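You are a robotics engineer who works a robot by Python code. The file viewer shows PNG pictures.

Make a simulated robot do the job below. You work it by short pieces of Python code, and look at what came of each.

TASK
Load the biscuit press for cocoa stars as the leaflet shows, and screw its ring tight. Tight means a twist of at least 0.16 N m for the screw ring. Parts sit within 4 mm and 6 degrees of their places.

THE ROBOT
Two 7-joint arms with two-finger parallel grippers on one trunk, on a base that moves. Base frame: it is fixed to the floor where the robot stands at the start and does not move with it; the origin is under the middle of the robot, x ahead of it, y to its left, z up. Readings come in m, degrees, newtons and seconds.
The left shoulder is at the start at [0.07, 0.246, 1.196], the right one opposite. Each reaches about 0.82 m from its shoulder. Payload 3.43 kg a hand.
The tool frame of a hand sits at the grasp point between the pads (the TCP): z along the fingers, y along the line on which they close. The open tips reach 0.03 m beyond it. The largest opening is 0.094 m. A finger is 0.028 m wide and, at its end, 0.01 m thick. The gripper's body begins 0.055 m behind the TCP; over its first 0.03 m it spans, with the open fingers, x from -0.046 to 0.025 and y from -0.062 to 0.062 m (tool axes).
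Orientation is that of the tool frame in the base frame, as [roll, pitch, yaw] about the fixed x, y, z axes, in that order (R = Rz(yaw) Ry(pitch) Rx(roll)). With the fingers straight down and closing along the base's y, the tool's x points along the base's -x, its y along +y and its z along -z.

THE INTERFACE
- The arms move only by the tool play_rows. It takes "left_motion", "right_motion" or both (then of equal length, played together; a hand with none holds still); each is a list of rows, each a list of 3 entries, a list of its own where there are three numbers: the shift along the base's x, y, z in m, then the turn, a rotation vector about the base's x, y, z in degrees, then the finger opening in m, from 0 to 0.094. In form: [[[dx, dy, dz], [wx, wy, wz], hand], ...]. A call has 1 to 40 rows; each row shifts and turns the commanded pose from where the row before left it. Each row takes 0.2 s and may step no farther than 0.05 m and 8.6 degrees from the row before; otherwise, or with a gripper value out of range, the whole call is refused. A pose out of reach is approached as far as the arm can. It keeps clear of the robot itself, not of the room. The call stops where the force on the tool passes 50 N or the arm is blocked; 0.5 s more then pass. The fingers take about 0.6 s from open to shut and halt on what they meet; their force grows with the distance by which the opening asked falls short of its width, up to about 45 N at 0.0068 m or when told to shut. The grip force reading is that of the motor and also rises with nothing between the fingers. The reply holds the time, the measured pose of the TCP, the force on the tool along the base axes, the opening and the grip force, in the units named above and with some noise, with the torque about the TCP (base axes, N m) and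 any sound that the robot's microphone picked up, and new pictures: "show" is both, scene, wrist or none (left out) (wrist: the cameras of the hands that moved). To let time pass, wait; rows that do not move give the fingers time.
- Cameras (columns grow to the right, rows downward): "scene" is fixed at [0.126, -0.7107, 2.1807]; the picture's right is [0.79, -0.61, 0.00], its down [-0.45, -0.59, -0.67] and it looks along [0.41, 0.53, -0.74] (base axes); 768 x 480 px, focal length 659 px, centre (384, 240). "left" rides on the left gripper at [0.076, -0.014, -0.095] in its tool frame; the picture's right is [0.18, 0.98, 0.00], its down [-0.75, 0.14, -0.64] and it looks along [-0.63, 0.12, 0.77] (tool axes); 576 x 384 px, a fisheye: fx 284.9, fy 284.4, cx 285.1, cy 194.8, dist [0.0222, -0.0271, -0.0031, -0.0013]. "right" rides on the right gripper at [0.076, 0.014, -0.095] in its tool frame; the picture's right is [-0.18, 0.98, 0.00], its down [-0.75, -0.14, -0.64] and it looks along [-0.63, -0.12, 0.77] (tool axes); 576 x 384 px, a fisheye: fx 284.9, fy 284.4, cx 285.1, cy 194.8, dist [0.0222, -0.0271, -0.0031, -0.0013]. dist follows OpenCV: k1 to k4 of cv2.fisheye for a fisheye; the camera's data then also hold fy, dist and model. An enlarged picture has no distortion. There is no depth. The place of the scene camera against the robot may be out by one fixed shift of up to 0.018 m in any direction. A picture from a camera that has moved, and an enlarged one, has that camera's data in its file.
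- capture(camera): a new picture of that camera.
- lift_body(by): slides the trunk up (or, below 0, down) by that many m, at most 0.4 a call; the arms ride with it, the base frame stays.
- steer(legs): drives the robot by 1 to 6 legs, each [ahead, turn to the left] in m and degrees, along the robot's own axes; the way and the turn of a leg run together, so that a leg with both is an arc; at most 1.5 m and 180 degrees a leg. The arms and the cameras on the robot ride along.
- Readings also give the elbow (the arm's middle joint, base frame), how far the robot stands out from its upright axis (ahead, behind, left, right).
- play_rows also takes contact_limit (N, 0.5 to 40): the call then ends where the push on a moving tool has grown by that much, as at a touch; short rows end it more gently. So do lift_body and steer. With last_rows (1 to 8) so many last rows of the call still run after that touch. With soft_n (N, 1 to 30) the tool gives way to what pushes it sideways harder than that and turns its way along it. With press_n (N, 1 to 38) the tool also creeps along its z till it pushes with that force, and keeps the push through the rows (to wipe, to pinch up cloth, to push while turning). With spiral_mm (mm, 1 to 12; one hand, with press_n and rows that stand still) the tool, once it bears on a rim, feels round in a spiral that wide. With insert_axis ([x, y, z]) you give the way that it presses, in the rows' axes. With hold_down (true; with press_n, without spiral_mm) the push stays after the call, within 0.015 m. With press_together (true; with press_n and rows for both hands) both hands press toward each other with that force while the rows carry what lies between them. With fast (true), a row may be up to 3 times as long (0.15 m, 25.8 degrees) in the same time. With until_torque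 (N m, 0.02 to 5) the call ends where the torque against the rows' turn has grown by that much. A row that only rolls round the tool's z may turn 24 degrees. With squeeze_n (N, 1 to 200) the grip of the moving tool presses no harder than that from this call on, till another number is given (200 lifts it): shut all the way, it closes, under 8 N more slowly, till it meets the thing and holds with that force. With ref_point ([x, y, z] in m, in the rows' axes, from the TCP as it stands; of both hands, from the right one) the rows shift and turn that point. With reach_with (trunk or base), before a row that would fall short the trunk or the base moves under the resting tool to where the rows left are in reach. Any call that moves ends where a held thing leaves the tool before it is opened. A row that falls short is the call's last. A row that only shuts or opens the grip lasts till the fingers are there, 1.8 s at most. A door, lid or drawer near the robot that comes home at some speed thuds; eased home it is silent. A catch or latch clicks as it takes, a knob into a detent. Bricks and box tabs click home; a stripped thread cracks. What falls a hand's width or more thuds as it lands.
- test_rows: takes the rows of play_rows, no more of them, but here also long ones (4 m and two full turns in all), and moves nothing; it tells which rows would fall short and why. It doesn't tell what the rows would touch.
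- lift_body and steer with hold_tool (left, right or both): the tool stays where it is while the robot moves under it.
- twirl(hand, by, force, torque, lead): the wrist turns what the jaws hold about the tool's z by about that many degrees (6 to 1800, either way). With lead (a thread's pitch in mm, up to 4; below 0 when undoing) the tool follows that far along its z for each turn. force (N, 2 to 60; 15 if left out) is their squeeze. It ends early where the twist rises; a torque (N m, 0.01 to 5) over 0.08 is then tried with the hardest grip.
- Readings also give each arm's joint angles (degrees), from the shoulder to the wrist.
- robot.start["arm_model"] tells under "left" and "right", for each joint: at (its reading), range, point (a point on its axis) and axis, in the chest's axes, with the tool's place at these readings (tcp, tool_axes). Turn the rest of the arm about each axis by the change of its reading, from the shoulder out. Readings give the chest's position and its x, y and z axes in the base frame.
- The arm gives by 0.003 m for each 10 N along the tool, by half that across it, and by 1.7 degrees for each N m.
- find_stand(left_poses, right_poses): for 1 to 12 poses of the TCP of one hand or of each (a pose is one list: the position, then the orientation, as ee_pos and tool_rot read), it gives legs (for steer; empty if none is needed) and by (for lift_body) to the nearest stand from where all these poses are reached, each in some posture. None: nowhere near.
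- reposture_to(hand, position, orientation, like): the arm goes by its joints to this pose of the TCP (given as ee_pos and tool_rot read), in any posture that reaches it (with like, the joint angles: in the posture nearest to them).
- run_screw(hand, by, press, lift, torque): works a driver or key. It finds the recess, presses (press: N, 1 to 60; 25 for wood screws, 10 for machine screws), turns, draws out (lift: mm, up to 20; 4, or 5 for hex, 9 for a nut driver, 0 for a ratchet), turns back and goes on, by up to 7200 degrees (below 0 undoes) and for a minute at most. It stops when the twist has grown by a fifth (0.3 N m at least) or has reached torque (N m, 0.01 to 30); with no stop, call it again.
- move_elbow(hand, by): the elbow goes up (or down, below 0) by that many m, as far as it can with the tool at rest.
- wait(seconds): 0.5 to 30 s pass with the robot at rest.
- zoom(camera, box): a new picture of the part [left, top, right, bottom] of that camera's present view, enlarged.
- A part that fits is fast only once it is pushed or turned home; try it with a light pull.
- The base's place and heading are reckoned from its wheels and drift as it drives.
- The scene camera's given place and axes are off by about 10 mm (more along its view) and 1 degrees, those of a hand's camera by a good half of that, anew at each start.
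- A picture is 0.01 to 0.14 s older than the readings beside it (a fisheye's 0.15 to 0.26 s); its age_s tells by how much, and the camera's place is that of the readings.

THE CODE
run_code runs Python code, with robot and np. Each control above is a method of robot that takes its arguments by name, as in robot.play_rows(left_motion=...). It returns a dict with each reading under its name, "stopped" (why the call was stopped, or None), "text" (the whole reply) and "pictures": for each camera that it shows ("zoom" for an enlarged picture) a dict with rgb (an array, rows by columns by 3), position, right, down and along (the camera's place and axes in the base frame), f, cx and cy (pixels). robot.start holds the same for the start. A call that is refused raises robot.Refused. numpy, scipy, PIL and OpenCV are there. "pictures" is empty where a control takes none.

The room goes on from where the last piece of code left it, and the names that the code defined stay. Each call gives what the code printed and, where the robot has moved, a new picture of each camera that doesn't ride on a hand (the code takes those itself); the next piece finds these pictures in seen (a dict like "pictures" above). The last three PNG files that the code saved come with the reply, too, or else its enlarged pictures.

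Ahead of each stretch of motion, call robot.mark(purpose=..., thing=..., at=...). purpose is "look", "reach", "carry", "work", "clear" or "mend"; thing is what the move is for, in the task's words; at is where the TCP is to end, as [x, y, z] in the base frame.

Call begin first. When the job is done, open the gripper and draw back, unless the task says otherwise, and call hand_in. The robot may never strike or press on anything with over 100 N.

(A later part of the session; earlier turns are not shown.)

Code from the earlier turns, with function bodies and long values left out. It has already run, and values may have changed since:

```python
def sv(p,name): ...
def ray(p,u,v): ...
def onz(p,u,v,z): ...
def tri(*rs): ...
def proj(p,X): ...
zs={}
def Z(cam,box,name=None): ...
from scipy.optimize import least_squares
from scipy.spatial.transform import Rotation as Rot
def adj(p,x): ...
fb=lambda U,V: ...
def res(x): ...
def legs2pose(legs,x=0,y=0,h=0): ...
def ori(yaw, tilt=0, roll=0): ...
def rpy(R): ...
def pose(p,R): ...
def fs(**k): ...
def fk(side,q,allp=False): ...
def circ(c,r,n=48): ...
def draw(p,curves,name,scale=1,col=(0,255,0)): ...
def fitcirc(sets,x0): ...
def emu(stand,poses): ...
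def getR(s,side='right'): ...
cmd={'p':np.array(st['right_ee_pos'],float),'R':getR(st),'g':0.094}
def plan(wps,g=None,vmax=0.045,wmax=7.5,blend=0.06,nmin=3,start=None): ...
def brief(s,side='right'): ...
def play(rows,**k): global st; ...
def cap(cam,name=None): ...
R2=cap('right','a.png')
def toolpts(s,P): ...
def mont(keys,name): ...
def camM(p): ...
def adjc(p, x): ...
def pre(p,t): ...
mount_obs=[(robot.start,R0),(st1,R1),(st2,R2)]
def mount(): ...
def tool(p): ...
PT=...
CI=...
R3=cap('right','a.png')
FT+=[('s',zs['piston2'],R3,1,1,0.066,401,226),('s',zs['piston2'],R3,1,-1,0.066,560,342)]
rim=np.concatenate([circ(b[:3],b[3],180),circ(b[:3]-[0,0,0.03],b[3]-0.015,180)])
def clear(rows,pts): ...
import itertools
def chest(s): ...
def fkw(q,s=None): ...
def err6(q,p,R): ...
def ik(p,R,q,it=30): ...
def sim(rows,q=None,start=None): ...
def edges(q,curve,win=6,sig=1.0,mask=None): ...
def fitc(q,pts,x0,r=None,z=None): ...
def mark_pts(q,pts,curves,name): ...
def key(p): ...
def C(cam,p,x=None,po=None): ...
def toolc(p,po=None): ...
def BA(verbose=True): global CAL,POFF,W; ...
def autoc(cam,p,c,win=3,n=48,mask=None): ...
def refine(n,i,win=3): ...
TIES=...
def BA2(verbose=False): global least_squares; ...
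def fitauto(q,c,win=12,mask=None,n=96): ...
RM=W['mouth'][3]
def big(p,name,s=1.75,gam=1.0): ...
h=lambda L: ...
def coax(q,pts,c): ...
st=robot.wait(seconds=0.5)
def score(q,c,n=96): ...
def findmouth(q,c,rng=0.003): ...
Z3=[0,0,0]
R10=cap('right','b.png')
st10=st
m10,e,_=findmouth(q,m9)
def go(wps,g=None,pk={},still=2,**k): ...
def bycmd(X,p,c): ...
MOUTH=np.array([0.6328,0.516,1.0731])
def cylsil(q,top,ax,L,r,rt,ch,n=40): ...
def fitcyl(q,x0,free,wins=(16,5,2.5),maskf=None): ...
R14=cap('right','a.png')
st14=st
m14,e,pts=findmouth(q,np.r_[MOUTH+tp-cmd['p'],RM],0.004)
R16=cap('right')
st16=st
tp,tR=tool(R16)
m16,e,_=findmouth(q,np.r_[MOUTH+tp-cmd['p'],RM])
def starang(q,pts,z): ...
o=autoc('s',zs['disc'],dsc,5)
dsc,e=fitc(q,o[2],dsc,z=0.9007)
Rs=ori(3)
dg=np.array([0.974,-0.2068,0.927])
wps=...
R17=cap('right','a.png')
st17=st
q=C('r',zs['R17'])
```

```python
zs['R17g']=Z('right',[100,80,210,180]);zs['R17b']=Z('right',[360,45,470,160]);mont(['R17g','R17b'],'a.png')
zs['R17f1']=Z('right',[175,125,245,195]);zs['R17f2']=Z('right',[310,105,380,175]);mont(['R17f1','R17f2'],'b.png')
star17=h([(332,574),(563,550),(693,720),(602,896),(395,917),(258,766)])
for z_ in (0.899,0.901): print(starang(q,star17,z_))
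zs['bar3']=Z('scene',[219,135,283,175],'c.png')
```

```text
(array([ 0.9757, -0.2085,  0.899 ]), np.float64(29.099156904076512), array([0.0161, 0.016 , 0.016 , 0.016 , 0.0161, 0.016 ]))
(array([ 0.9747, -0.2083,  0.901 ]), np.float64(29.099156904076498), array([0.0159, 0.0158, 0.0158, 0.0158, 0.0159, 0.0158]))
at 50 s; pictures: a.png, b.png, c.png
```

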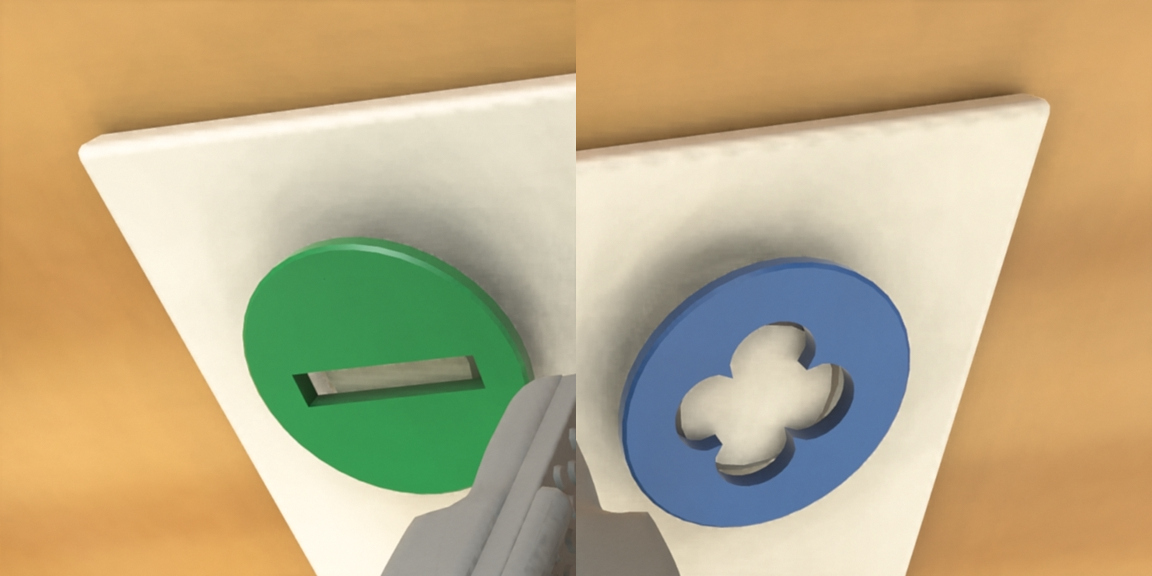

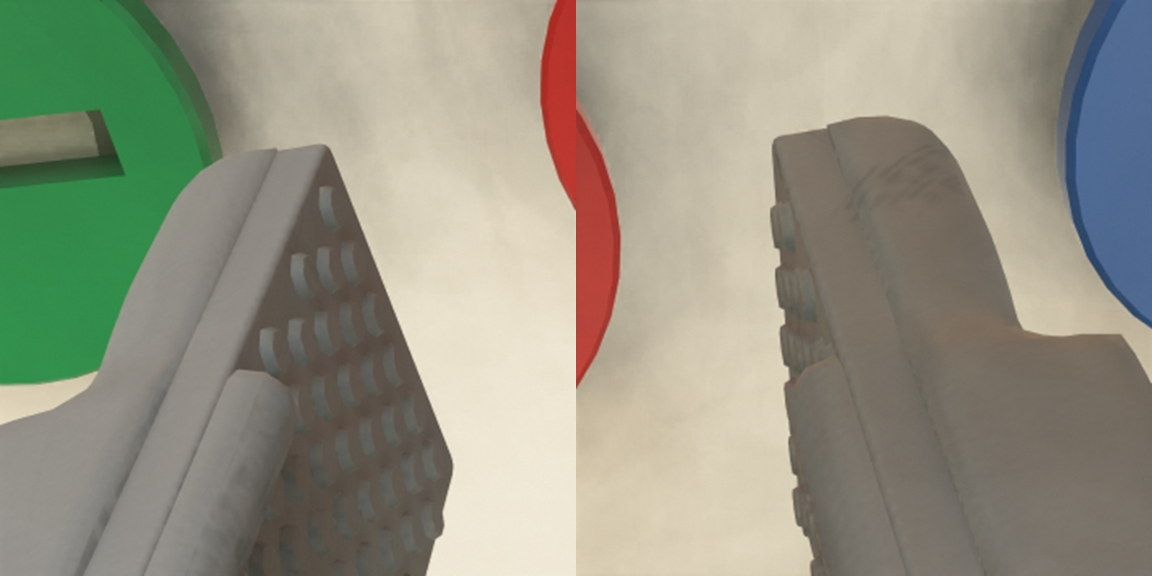

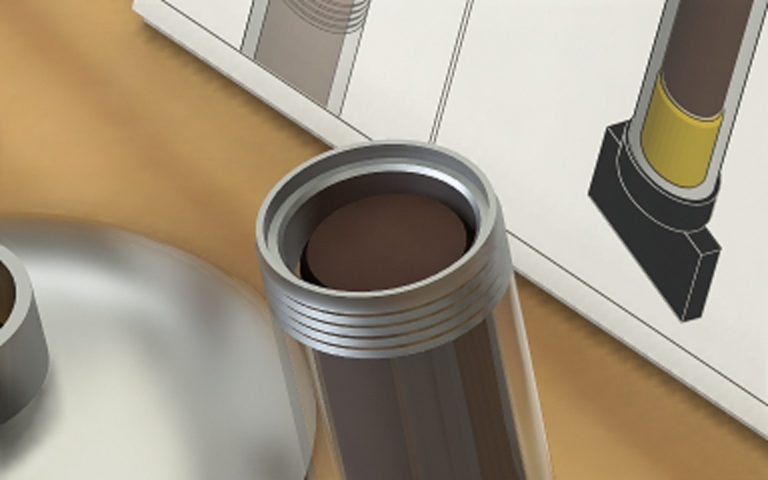

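```python
PT['g1'].append(('r',zs['R17g'],485,388));PT['g2'].append(('r',zs['R17g'],292,374));PT['t1'].append(('r',zs['R17g'],80,153));PT['t2'].append(('r',zs['R17b'],473,105))
sS=[(362,300),(301,246),(321,183),(401,176),(461,228),(442,291)]
for i in range(6): PT['s%d'%i]=[('s',zs['disc'],*sS[i]),('r',zs['R17'],*star17[i])]
FT=[f for f in FT if not(f[0]=='s' and (f[2] is R2 or f[2] is R3))]
FT+=[('r',zs['R17f1'],R17,1,-1,0.0599,327,145),('r',zs['R17f1'],R17,-1,-1,0.0599,454,466),('r',zs['R17f2'],R17,1,1,0.0599,197,138),
     ('s',zs['S17'],R17,1,1,0.0599,208,204),('s',zs['S17'],R17,-1,1,0.0599,272,155),('s',zs['S17'],R17,1,-1,0.0599,380,339)]
CI['mouth'][1].extend([autoc('r',zs['R10m'],m10),autoc('r',zs['R14m'],m14),autoc('r',zs['R16m'],m16),autoc('s',zs['bar3'],W['mouth'])])
TIES.append(lambda w,po:np.array([w['s%d'%i][2]-w['red'][2] for i in range(6)])/0.0001)
mount_obs+=[(st10,R10),(st14,R14),(st16,R16),(st17,R17)];MT,MM=mount();print(MT)
BA2(False)
dc=np.mean([W['s%d'%i] for i in range(6)],0);print('star r',np.mean([np.linalg.norm(W['s%d'%i]-dc) for i in range(6)]))
tp,tR=toolc(R17);print('disc',dc,'in tool',tR.T@(dc-tp),'rel',dc-tp,Rot.from_matrix(tR@cmd['R'].T).as_rotvec(degrees=True))
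q=C('r',zs['R17'])
print('top face',coax(q,h([(174,710),(470,447),(775,705),(480,993)]),dc))
print('max rim',coax(q,h([(166,705),(470,434),(783,705)]),dc))
print('lower rim',coax(q,h([(166,700),(470,418),(783,700)]),dc))
print('thick',onz(q,*h([(488,826)])[0],dc[2]),[onz(q,*h([(488,802)])[0],dc[2]-t) for t in (0.003,0.004)])
```

```text
r [0.6319 0.5178 1.0728 0.0248] 0.022 45
r [0.6329 0.5177 1.0723 0.0248] 0.028 31
r [0.6312 0.5172 1.0739 0.0248] 0.027 47
s [0.6305 0.5187 1.0735 0.0247] 0.051 44
[ 0.0766  0.0149 -0.0954]
cost 42.34279343773486 910
[('prior15', 2.3), ('t1s', 2.2), ('t2r', 1.9), ('g2s', 1.8)]
[ 18.4409  26.6933 -32.2092] [ 0.1384  0.8617 -0.1728] +- [2.4188 2.0088 2.2088] [0.0775 0.0871 0.0716]
[2.2913 2.5921 3.1341] [ 0.0199  0.5273 -0.0616] +- [1.7417 1.5001 1.562 ] [0.1496 0.1716 0.1375]
[3.9914 1.9553 0.0224] [ 0.2666 -0.2794 -0.2357] +- [0.2406 0.4115 0.7121] [0.084  0.0856 0.063 ]
[ 0.0006 -0.0019  0.0032  0.0137  0.001   0.0298]
[0.2539 0.6078 1.3125] [ 0.5  0.5 -0.3 -0.  -0.3 -0. ]
[ 0.3694 -0.5154  1.3201] [ 0.4 -0.4  0.  -0.4 -0.2 -0.6]
[0.4393 0.2662 1.3133] [-0.4  0.3  0.3  0.4  0.2  0.2]
[0.579  0.4132 1.2513] [-1.3  0.2  0.5  0.2  0.3  0.2]
[0.5794 0.417  1.1749] [ 0.3  0.6 -0.7 -0.1 -0.   0. ]
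[0.5797 0.4203 1.1703] [-0.4  0.   0.3  0.1 -0.1  0.1]
[0.5803 0.4185 1.2284] [ 1.2 -2.1 -0.5 -1.4 -0.8  0.1]
[ 0.6381 -0.3258  0.9894] [-1.  -0.7 -1.3  0.2  0.1  0. ]
[ 0.7107 -0.2894  1.1142] [ 1.  -0.5  0.1 -0.   0.2 -0. ]
[ 0.7109 -0.2769  1.0241] [-1.7  0.7  0.8  0.2  0.3  0.1]
[0.8328 0.0761 1.3188] [0.1 0.4 0.4 0.8 0.2 0.6]
[ 0.8958 -0.1968  1.0505] [ 1.2  0.9  0.5  0.1 -0.1 -0.6]
fun [ 0.7693 -0.4685  0.9117  0.0295] [0.83 0.75 1.03 0.07]
piston [ 0.7877 -0.2786  0.9131  0.018 ] [0.72 0.62 1.02 0.06]
mouth [0.6316 0.518  1.0731 0.0247] [0.63 0.77 0.87 0.05]
piston2 [ 0.724  -0.2568  0.9131  0.018 ] [0.67 0.61 1.01 0.06]
pheld [0.6335 0.5146 1.1521 0.018 ] [0.65 0.83 0.91 0.06]
star r 0.01583596825227428
disc [ 0.9764 -0.2076  0.9006] in tool [-0.0028 -0.0011  0.0545] rel [ 0.0026 -0.0008 -0.0546] [ 0.0984  0.2876 -0.0916]
top face (np.float64(-0.08), np.float64(21.64), array([-0.05, -0.05,  0.13, -0.03]))
max rim (np.float64(-0.57), np.float64(22.29), array([-0.06, -0.01,  0.07]))
lower rim (np.float64(-2.86), np.float64(22.51), array([ 0.,  0., -0.]))
thick [ 0.9833 -0.2075  0.9006] [array([ 0.9829, -0.2075,  0.8976]), array([ 0.9835, -0.2076,  0.8966])]
at 50 s; pictures: none, as the robot has not moved
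```

```python
RS=0.01584
tg=cmd['p']+[0.0022,-0.0008,-0.0287]
robot.mark(purpose='reach',thing='red star disc',at=list(map(float,tg)))
go([(tg,None)],vmax=0.015,still=2)
def starcurve(c,a,n=6):
    P=[]
    for i in range(12):
        r=RS if i%2==0 else RI;t=np.radians(a+30*i);P.append(np.array(c[:3])+[r*np.cos(t),r*np.sin(t),0])
    return np.array(P)
RI=float(np.linalg.norm(onz(q,*h([(488,826)])[0],dc[2])-dc));print(RI)
R18=cap('right');cmd18=dict(cmd);st18=st;zs['R18']=Z('right',[215,100,335,215]);q=C('r',zs['R18'])
draw(q,[starcurve(dc,29.1)],'b.png',2)
zs['S18']=Z('scene',[512,275,608,335],'c.png')
```

```text
t 51.6 stop None 
 pos [0.9756, -0.2086, 0.9272] rot [179.8, -0.3, -176.9] F [0.5, 0.4, 0.0] M [0.02, -0.04, 0.02] gap 0.0599 0.1 
 q [138.6, 61.8, -51.8, 53.3, 26.3, -68.2, -8.9] elbow [0.7034, -0.0889, 1.2712] chest [0.1977, 0.0978, 1.1959]
  left_mean force [-0.13, 0.16, 0.08]
  right_mean force [0.29, -0.07, -0.17]
  right joints allow a turn about the tool's z of [190.0, -180.0]
 cmd [ 0.9762 -0.2076  0.9263] err mm [-0.6 -1.   0.9] deg [0.1838 0.3102 0.0995]
0.006859825436149515
at 52 s; pictures: scene, b.png, c.png
```

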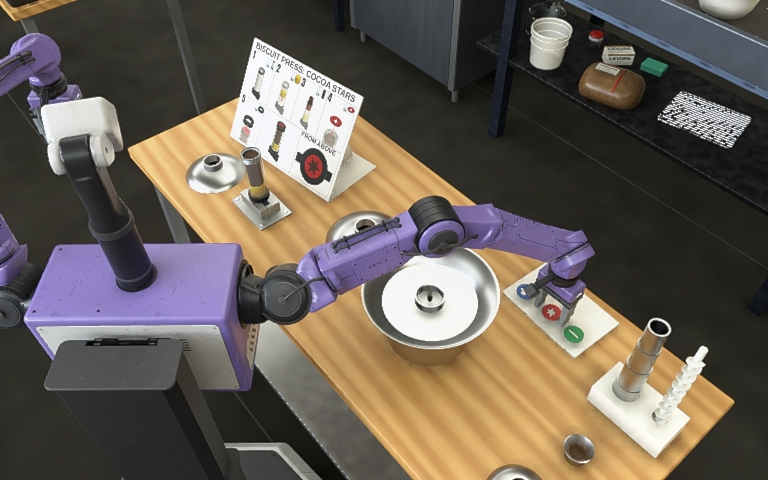

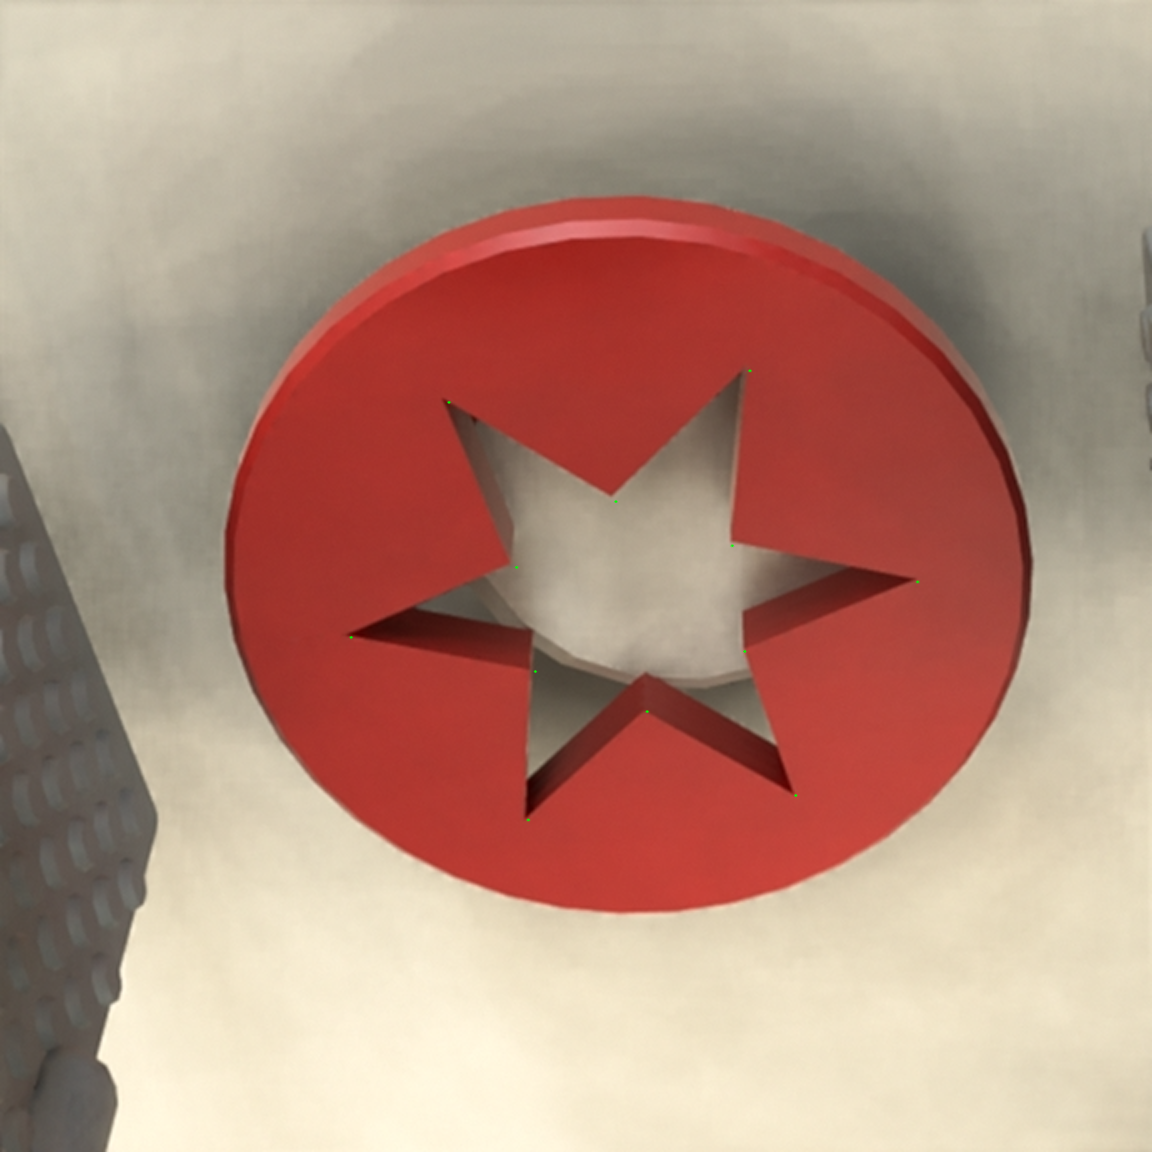

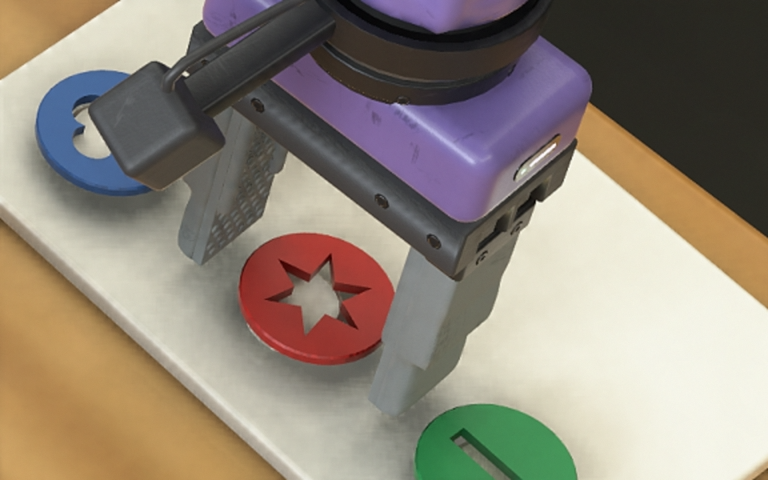

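```python
def fitstar(q,pts,z0):
    z=least_squares(lambda z:(starang(q,pts,z[0])[2].mean()-RS)*1e4,[z0],x_scale=0.001).x[0];return starang(q,pts,z)
star18=h([(443,398),(747,368),(917,579),(796,795),(526,820),(347,635)])
c18,a18,rr=fitstar(q,star18,0.9);tp,tR=tool(R18);print(c18,a18,rr,'in tool',tR.T@(c18-tp))
print('top face',coax(q,h([(235,560),(625,237),(1021,560),(635,910)]),c18))
print('max rim',coax(q,h([(224,560),(625,219),(1033,560)]),c18))
print('lower rim',coax(q,h([(224,540),(625,196),(1031,540),(300,350),(960,345)]),c18))
qs=C('s',zs['S18'])
print(proj(qs,tp+dc-c18+np.array([[0.0137,0.031,0.0298],[-0.0137,0.031,0.0298],[0.0137,-0.031,0.0298]])@tR.T))
```

```text
[ 0.9758 -0.2076  0.9015] 29.240045651528266 [0.0159 0.0158 0.0158 0.0159 0.0158 0.0158] in tool [-0.001   0.0011  0.0249]
top face (np.float64(-0.24), np.float64(21.54), array([ 0.1 , -0.04, -0.02, -0.04]))
max rim (np.float64(-0.67), np.float64(22.25), array([ 0.04,  0.  , -0.05]))
lower rim (np.float64(-2.88), np.float64(22.43), array([ 0.16,  0.07, -0.11, -0.26,  0.15]))
[[201.3299 267.3305]
 [263.0962 217.251 ]
 [369.4109 401.8016]]
at 52 s; pictures: none, as the robot has not moved
```

```python
sh=cmd['R'][:,1]*0.0011-cmd['R'][:,0]*0.001
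robot.mark(purpose='reach',thing='red star disc',at=list(map(float,cmd['p']+sh)))
play([[list(map(float,sh)),Z3,0.052],[Z3,Z3,0.0],[Z3,Z3,0.0]],squeeze_n=10)
R19=cap('right');cmd19=dict(cmd);st19=st;zs['R19']=Z('right',[215,100,335,215]);q=C('r',zs['R19'])
draw(q,[starcurve(dc,29.1)],'b.png',2)
zs['S19']=Z('scene',[512,275,608,335],'c.png')
Rp=ori(3+63.3);hov=MOUTH+[0,0,0.03+0.02]
for mid,ym in itertools.product([(0.85,0.17),(0.9,0.17)],(35,50)):
    wps=[(cmd['p']+[0.0,0,0.19],Rs,0.06),([*mid,1.15],ori(ym),0.25),(hov+[0,0,0.025],Rp,0.02),(hov,Rp)]
    rows=plan(wps);print(mid,ym,len(rows),round(clear(rows,rim).min(),3),robot.test_rows(right_motion=rows+[[[0,0,-0.02],Z3,0.0]])['text'][:150])
```

```text
t 53.3 stop None 
 pos [0.9764, -0.2073, 0.9262] rot [179.8, -0.3, -176.9] F [0.5, -0.6, 0.2] M [-0.02, -0.01, -0.01] gap 0.0435 8.7 
 q [137.9, 62.1, -51.0, 52.6, 26.2, -68.6, -8.5] elbow [0.7042, -0.0896, 1.2678] chest [0.1977, 0.0977, 1.1959]
  left_mean force [-0.3, -0.22, 0.06]
  right_mean force [-0.14, -0.05, 0.02]
  right joints allow a turn about the tool's z of [190.0, -180.0]
 cmd [ 0.9771 -0.2064  0.9263] err mm [-0.7411 -0.8508 -0.1   ] deg [0.1838 0.3102 0.0995]
(0.85, 0.17) 35 26 0.037 every row is in reach
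(0.85, 0.17) 50 26 0.037 every row is in reach
(0.9, 0.17) 35 26 0.037 every row is in reach
(0.9, 0.17) 50 26 0.037 every row is in reach
at 53 s; pictures: scene, b.png, c.png
```

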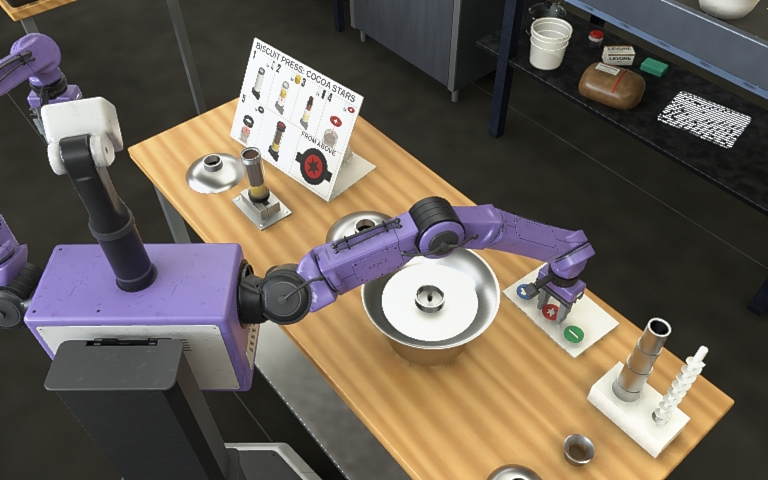

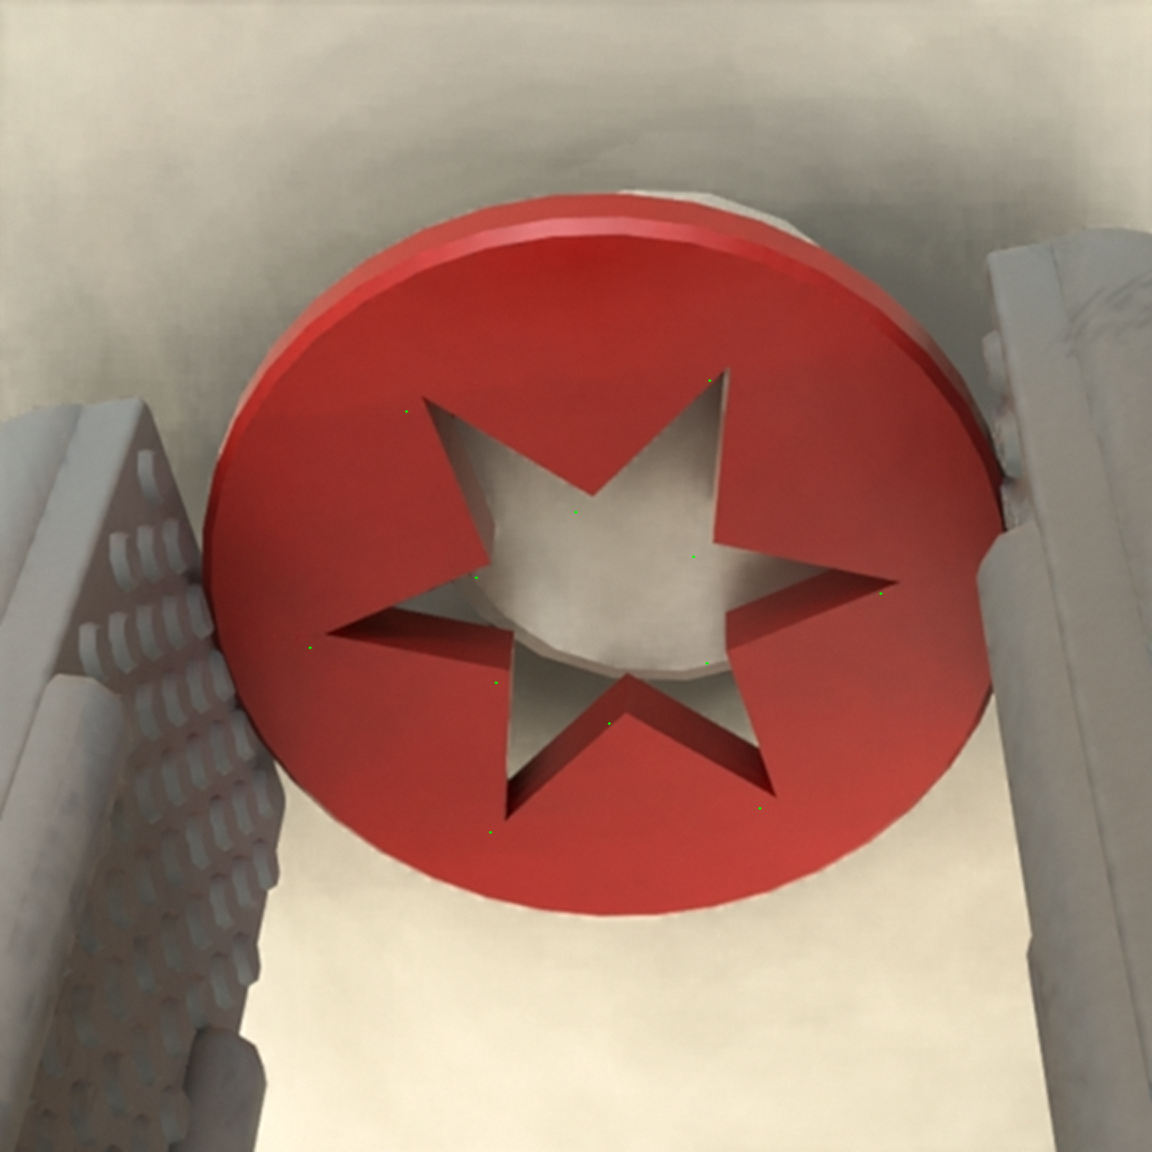

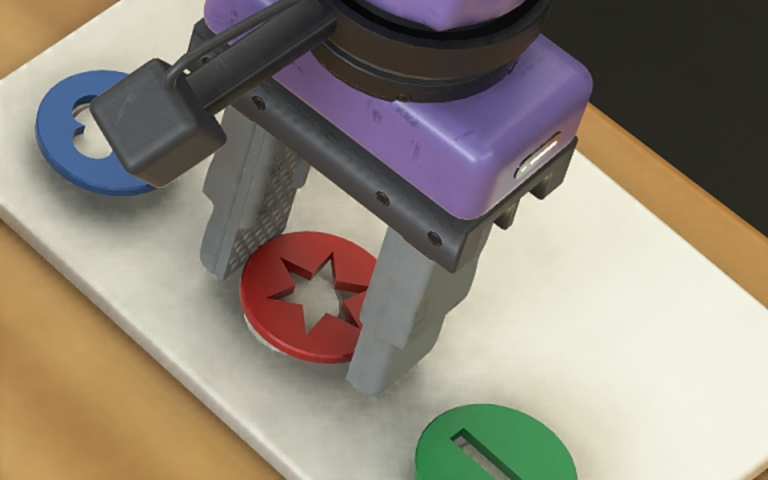

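```python
star19=h([(422,396),(728,367),(899,582),(777,797),(506,821),(326,634)])
c19,a19,rr=fitstar(q,star19,0.9);tp,tR=tool(R19);dT=tR.T@(c19-tp);print(a19,dT)
Rp=ori(3+92.5-a19);hov=np.array([0.6324,0.5165,1.0733])+[0,0,0.03+0.007]-Rp@[dT[0],dT[1],0];print(hov)
wps=[(cmd['p']+[0.0,0,0.19],Rs,0.06),([0.88,0.17,1.15],ori(42),0.25),(hov+[0,0,0.04],Rp,0.03),(hov,Rp)]
robot.mark(purpose='carry',thing='red star disc',at=list(map(float,hov-[0,0,0.007])))
go(wps,still=3)
R20=cap('right','a.png');cmd20=dict(cmd);st20=st;zs['R20']=Z('right',[212,85,342,210]);q=C('r',zs['R20'])
tp,tR=tool(R20);draw(q,[starcurve(tp+tR@dT,32.5)],'b.png',2)
zs['L20']=Z('left',[0,100,45,155],'c.png')
```

```text
29.023848221800932 [-0.0004  0.0001  0.0243]
[0.6323 0.5161 1.1103]
t 59.4 stop None 
 pos [0.6318, 0.5166, 1.1105] rot [179.9, -0.2, -113.7] F [-0.5, -0.1, -0.5] M [0.01, -0.02, 0.0] gap 0.0435 9.1 
 q [136.9, -12.9, 10.2, 64.4, 27.0, -84.6, 26.1] elbow [0.5108, 0.2152, 1.3815] chest [0.1975, 0.098, 1.1962]
  left_mean force [-0.15, 0.12, 0.08]
  right_mean force [0.09, -0.1, -0.53]
  right joints allow a turn about the tool's z of [30.0, -270.0]
 cmd [0.6323 0.5161 1.1103] err mm [-0.4976  0.5416  0.2   ] deg [-0.1432  0.1717 -0.1763]
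at 59 s; pictures: scene, a.png, b.png, c.png
```

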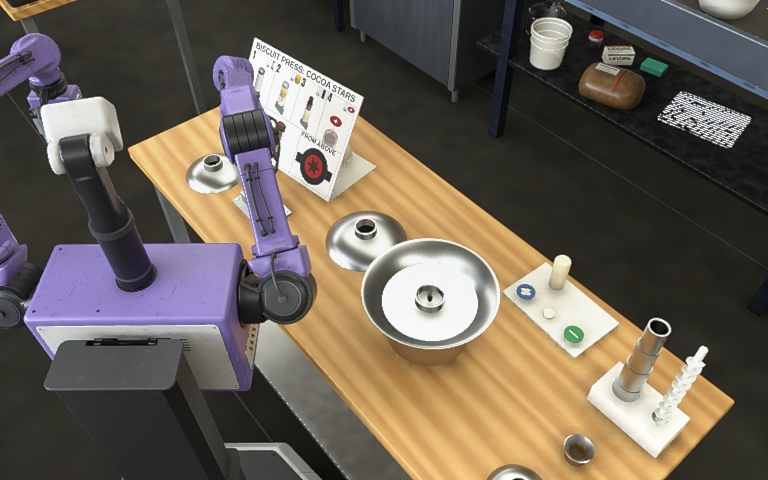

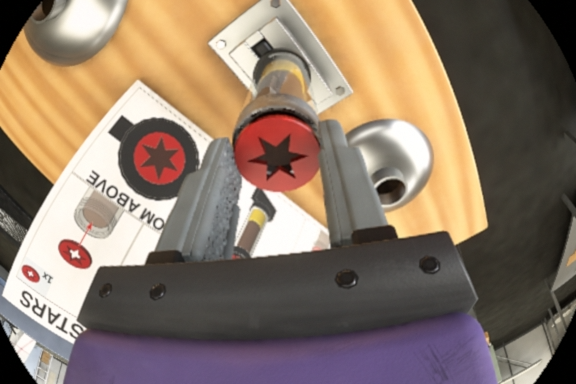

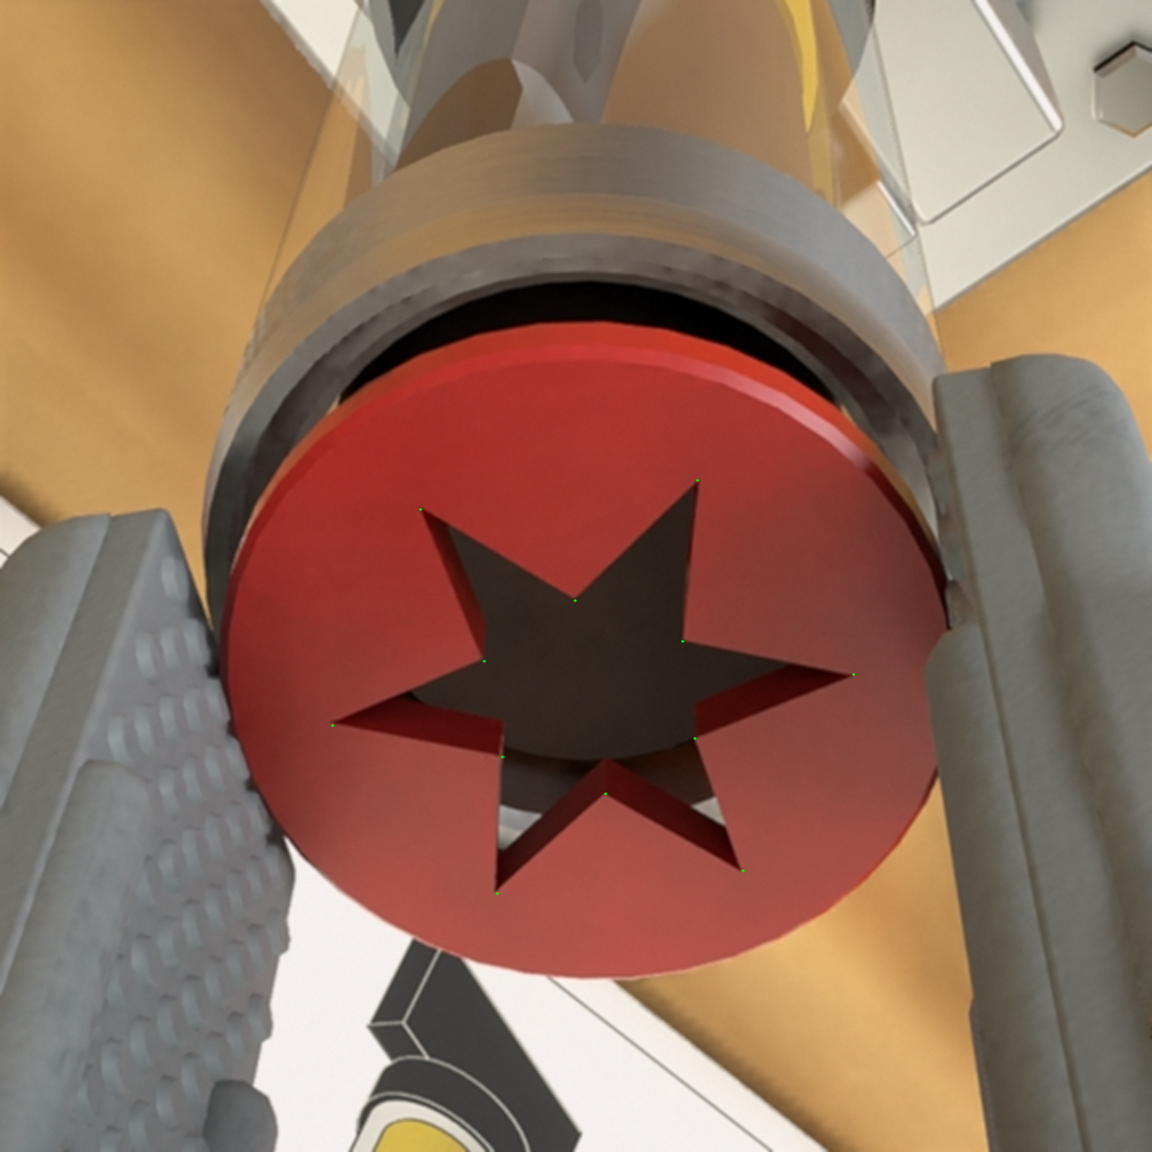

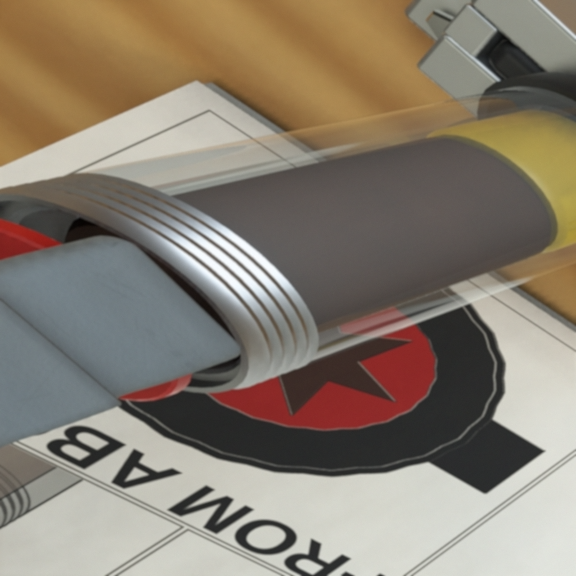

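```python
def arc(q,c,dz,r,a0,a1,n=40):
    a=np.arctan2(*(q['position']-c[:3])[1::-1]);t=a+np.radians(np.linspace(a0,a1,n));return np.array(c[:3])+np.stack([r*np.cos(t),r*np.sin(t),dz+0*t],1)
def fitarcs(q,x0,arcs,free,wins=(8,4,2.5),maskf=None,name=None):
    x=np.array(x0,float)  # centre, scale
    for w_ in wins:
        E=[np.array(edges(q,arc(q,x,dz*x[3],r*x[3],a0,a1,max(8,int((a1-a0)/3))),w_,mask=maskf)[1:-1]).reshape(-1,2) for dz,r,a0,a1 in arcs]
        def f(y):
            z=x.copy();z[free]=y;rr=[]
            for (dz,r,a0,a1),e in zip(arcs,E):
                if len(e)==0: continue
                uv=proj(q,arc(q,z,dz*z[3],r*z[3],a0-5,a1+5,200));a=uv[:-1];b=uv[1:];j=np.linalg.norm(e[:,None]-(a+b)[None]/2,axis=2).argmin(1);t=(b-a)[j];t/=np.linalg.norm(t,axis=1)[:,None]
                rr.append((e-a[j])[:,0]*t[:,1]-(e-a[j])[:,1]*t[:,0])
            return np.concatenate(rr)
        s=least_squares(f,x[free],loss='cauchy',f_scale=max(0.8,w_/4),x_scale=0.001);x[free]=s.x
    if name: mark_pts(q,np.concatenate(E),[arc(q,x,dz*x[3],r*x[3],a0,a1,20) for dz,r,a0,a1 in arcs],name)
    return x,round(float(np.median(np.abs(s.fun))),2),len(s.fun)
DA=[(-0.0028,0.0224,-75,75),(-0.0007,0.0224,105,255)]
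xs,e,n=fitarcs(C('s',zs['disc']),np.r_[dc,1],DA,[0,1,3],(4,2.5));print('scene disc',xs,e,n)
xs2,e,n=fitarcs(C('s',zs['tray2']),np.r_[dc,1],DA,[0,1,3],(2.5,2));print('scene disc',xs2,e,n)
x17,e,n=fitarcs(C('r',zs['R17']),np.r_[dc,1],DA,[0,1,3],(3,2.5));print('R17 disc',x17,e,n)
q=C('r',zs['R20']);tp,tR=tool(R20)
d20,e,n=fitarcs(q,np.r_[tp+tR@dT,x17[3]],[(-0.0028,0.0224,-65,65),(-0.0007,0.0224,130,235)],[0,1,2],(3,2.5),name='a.png');print('disc',d20,e,n,tR.T@(d20[:3]-tp))
RM=W['mouth'][3]
m20,e=fitc(q,h([(590,233),(400,277),(300,352),(230,450),(208,560),(760,277),(870,365),(915,425)]),W['mouth'],r=RM);print(m20,e)
m20,e,n=fitarcs(q,np.r_[m20[:3],1],[(0,RM,-65,90),(-0.01736,RM+0.00025,-50,60)],[0,1,2],(5,3,2.5),name='b.png');print('mouth',m20,e,n,m20-d20)
ql=C('l',zs['L20']);ml,e,n=fitarcs(ql,np.r_[W['mouth'][:3],1],[(0,RM,-180,60)],[0,1],(6,3,2.5));print('left mouth',ml,e,n)
dl=ml[:3]+d20[:3]-m20[:3]
draw(ql,[circ(ml[:3],RM,90),circ(dl-[0,0,0.0028],0.0224,90),circ(dl-[0,0,0.0007],0.0224,90)],'c.png',2)
```

```text
scene disc [ 0.9763 -0.2076  0.9006  1.0016] 0.22 92
scene disc [ 0.9763 -0.2074  0.9006  0.9985] 0.23 90
R17 disc [ 0.9763 -0.2075  0.9006  0.9975] 0.24 82
disc [0.631  0.5163 1.0861 0.9975] 0.32 71 [-0.0001  0.0001  0.0242]
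[0.6337 0.5184 1.0693 0.0247] 0.033177007367624425
mouth [0.6317 0.5169 1.0745 1.    ] 0.41 67 [ 0.0006  0.0005 -0.0116  0.0025]
left mouth [0.6321 0.517  1.0731 1.    ] 0.19 54
at 59 s; pictures: a.png, b.png, c.png
```

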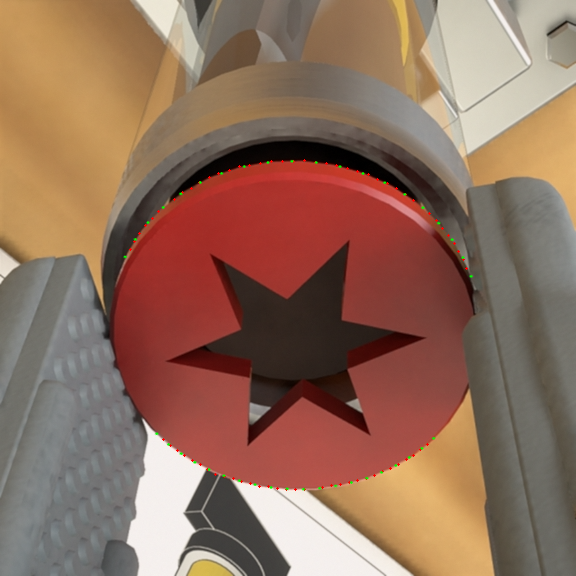

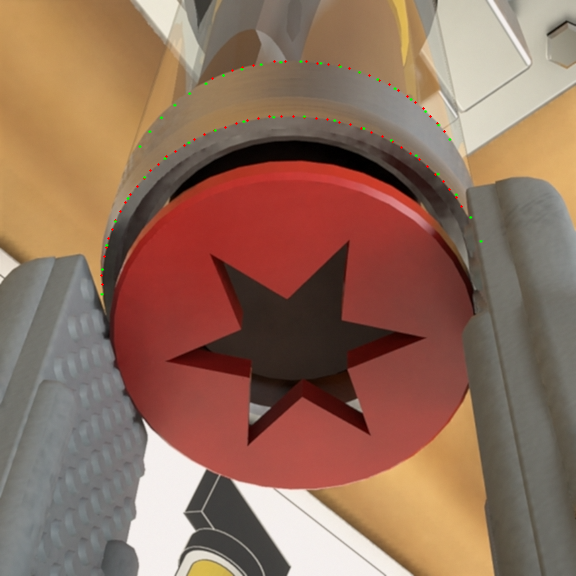

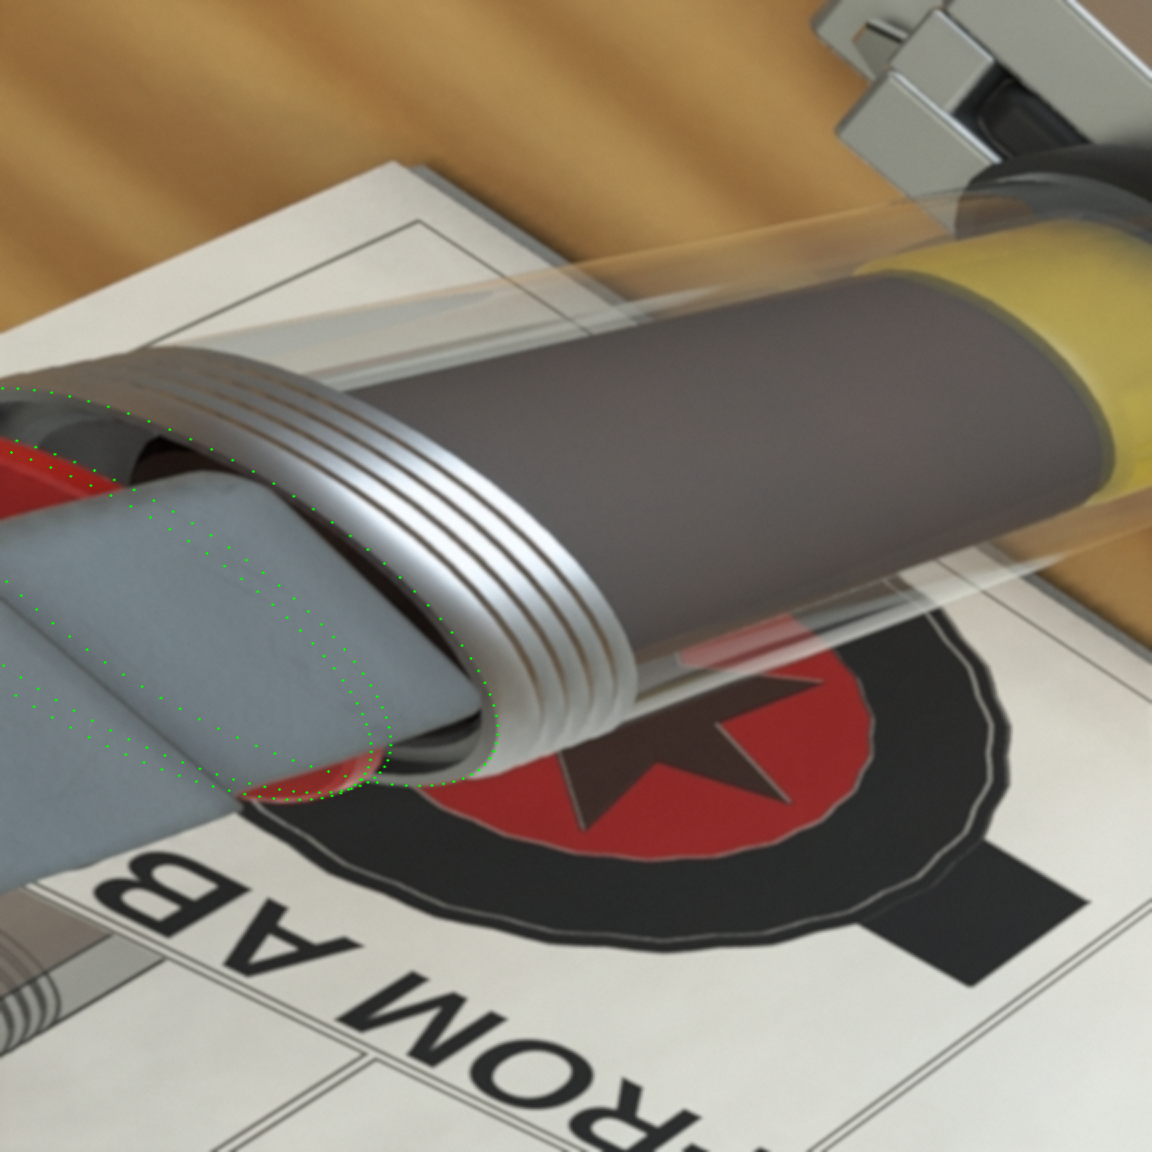

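```python
def resid(q,c,arcs,E):
    rr=[]
    for (dz,r,a0,a1),e in zip(arcs,E):
        if len(e)==0: continue
        uv=proj(q,arc(q,c,dz,r,a0-8,a1+8,200));a=uv[:-1];b=uv[1:];j=np.linalg.norm(e[:,None]-(a+b)[None]/2,axis=2).argmin(1);t=(b-a)[j];t/=np.linalg.norm(t,axis=1)[:,None]
        rr.append((e-a[j])[:,0]*t[:,1]-(e-a[j])[:,1]*t[:,0])
    return np.concatenate(rr)
def redonly(q):
    q=dict(q);im=np.asarray(q['rgb']).astype(float);r=np.clip((im[:,:,0]-im[:,:,1])/(im.sum(2)+30)*900,0,160);q['rgb']=np.stack([r]*3,2);return q
def joint(q,d,m,ql,ml):
    v=d[:3]-q['position'];v/=np.linalg.norm(v);t=0
    A=[(-0.0028,0.0224,-110,-55),(-0.0028,0.0224,25,70),(-0.0007,0.0224,85,115),(-0.0028,0.0224,55,110),(-0.0028,0.0224,-70,-25),(-0.0007,0.0224,-115,-85)]
    qr=redonly(ql);c0=ml[:3]+d[:3]-m[:3]
    for w_ in (6,3):
        E=[np.array(edges(qr,arc(ql,c0+t*v,dz,r,a0,a1,24),w_)[1:-1]).reshape(-1,2) for dz,r,a0,a1 in A]
        s=least_squares(lambda y:resid(ql,c0+y[0]*v,A,E),[t],loss='cauchy',x_scale=0.001);t=s.x[0]
    print('t',t,np.median(np.abs(s.fun)),[len(e) for e in E]);mark_pts(ql,np.concatenate(E),[circ(c0+t*v-[0,0,0.0028],0.0224,60),circ(ml[:3],RM,60)],'c.png')
    return m[:3]-(d[:3]+t*v)
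o=joint(q,d20,m20,ql,ml);print(o)
dx=np.array([0.0007,0.0006,-0.0052])
robot.mark(purpose='carry',thing='red star disc',at=list(map(float,cmd['p']+dx)))
play([[list(map(float,dx*f)),Z3,0.0] for f in(0.4,0.4,0.2)]+[[Z3,Z3,0.0]]*2,contact_limit=3)
def measure(tag):
    global q,ql,d21,m21,ml
    R=cap('right');zs['R'+tag]=Z('right',[212,85,342,210]);q=C('r',zs['R'+tag]);tp,tR=tool(R)
    zs['L'+tag]=Z('left',[0,100,45,155]);ql=C('l',zs['L'+tag])
    d21,e,n=fitarcs(q,np.r_[tp+tR@dT,x17[3]],[(-0.0028,0.0224,-65,65),(-0.0007,0.0224,130,235)],[0,1,2],(3,2.5));print('disc',d21,e,n,tR.T@(d21[:3]-tp))
    m21=d21[:3]+o-(cmd['p']-cmd20['p'])
    m21,e,n=fitarcs(q,np.r_[m21,1],[(0,RM,-55,70),(-0.01736,RM+0.00025,-50,60)],[0,1,2],(9,5,3,2.5),name='b.png');print('mouth',m21,e,n,m21-d21)
    ml,e,n=fitarcs(ql,ml,[(0,RM,-110,-55),(0,RM,40,110),(-0.01736,RM+0.00025,-70,70)],[0,1],(6,3,2.5));print('left mouth',ml,e,n)
    print('joint',joint(q,d21,m21,ql,ml));big(zs['R'+tag],'a.png',2)
measure('21')
```

```text
t -0.00033544576111960844 0.9695938092078924 [12, 10, 0, 0, 5, 11]
[ 0.0008  0.0007 -0.0119]
t 60.6 stop None 
 pos [0.6334, 0.5166, 1.1048] rot [179.9, -0.2, -113.7] F [0.0, -0.6, -0.2] M [0.02, 0.01, -0.01] gap 0.0435 9.1 
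 q [136.5, -12.9, 10.1, 64.5, 26.7, -83.8, 25.7] elbow [0.5102, 0.2139, 1.3775] chest [0.1975, 0.098, 1.1962]
  left_mean force [0.27, 0.01, -0.52]
  right_mean force [-0.28, 0.22, -0.25]
  right joints allow a turn about the tool's z of [30.0, -270.0]
 cmd [0.633  0.5167 1.1051] err mm [ 0.4024 -0.0584 -0.3   ] deg [-0.1432  0.1717 -0.1763]
disc [0.6312 0.5172 1.081  0.9975] 0.24 70 [-0.0001  0.0001  0.0241]
mouth [0.6305 0.5168 1.0767 1.    ] 0.27 60 [-0.0007 -0.0004 -0.0044  0.0025]
left mouth [0.6331 0.5169 1.0731 1.    ] 0.29 57
t -0.0017310791986599522 0.5526698396343697 [7, 17, 0, 5, 0, 7]
joint [-0.0001  0.0004 -0.0058]
at 61 s; pictures: scene, b.png, c.png, a.png
```

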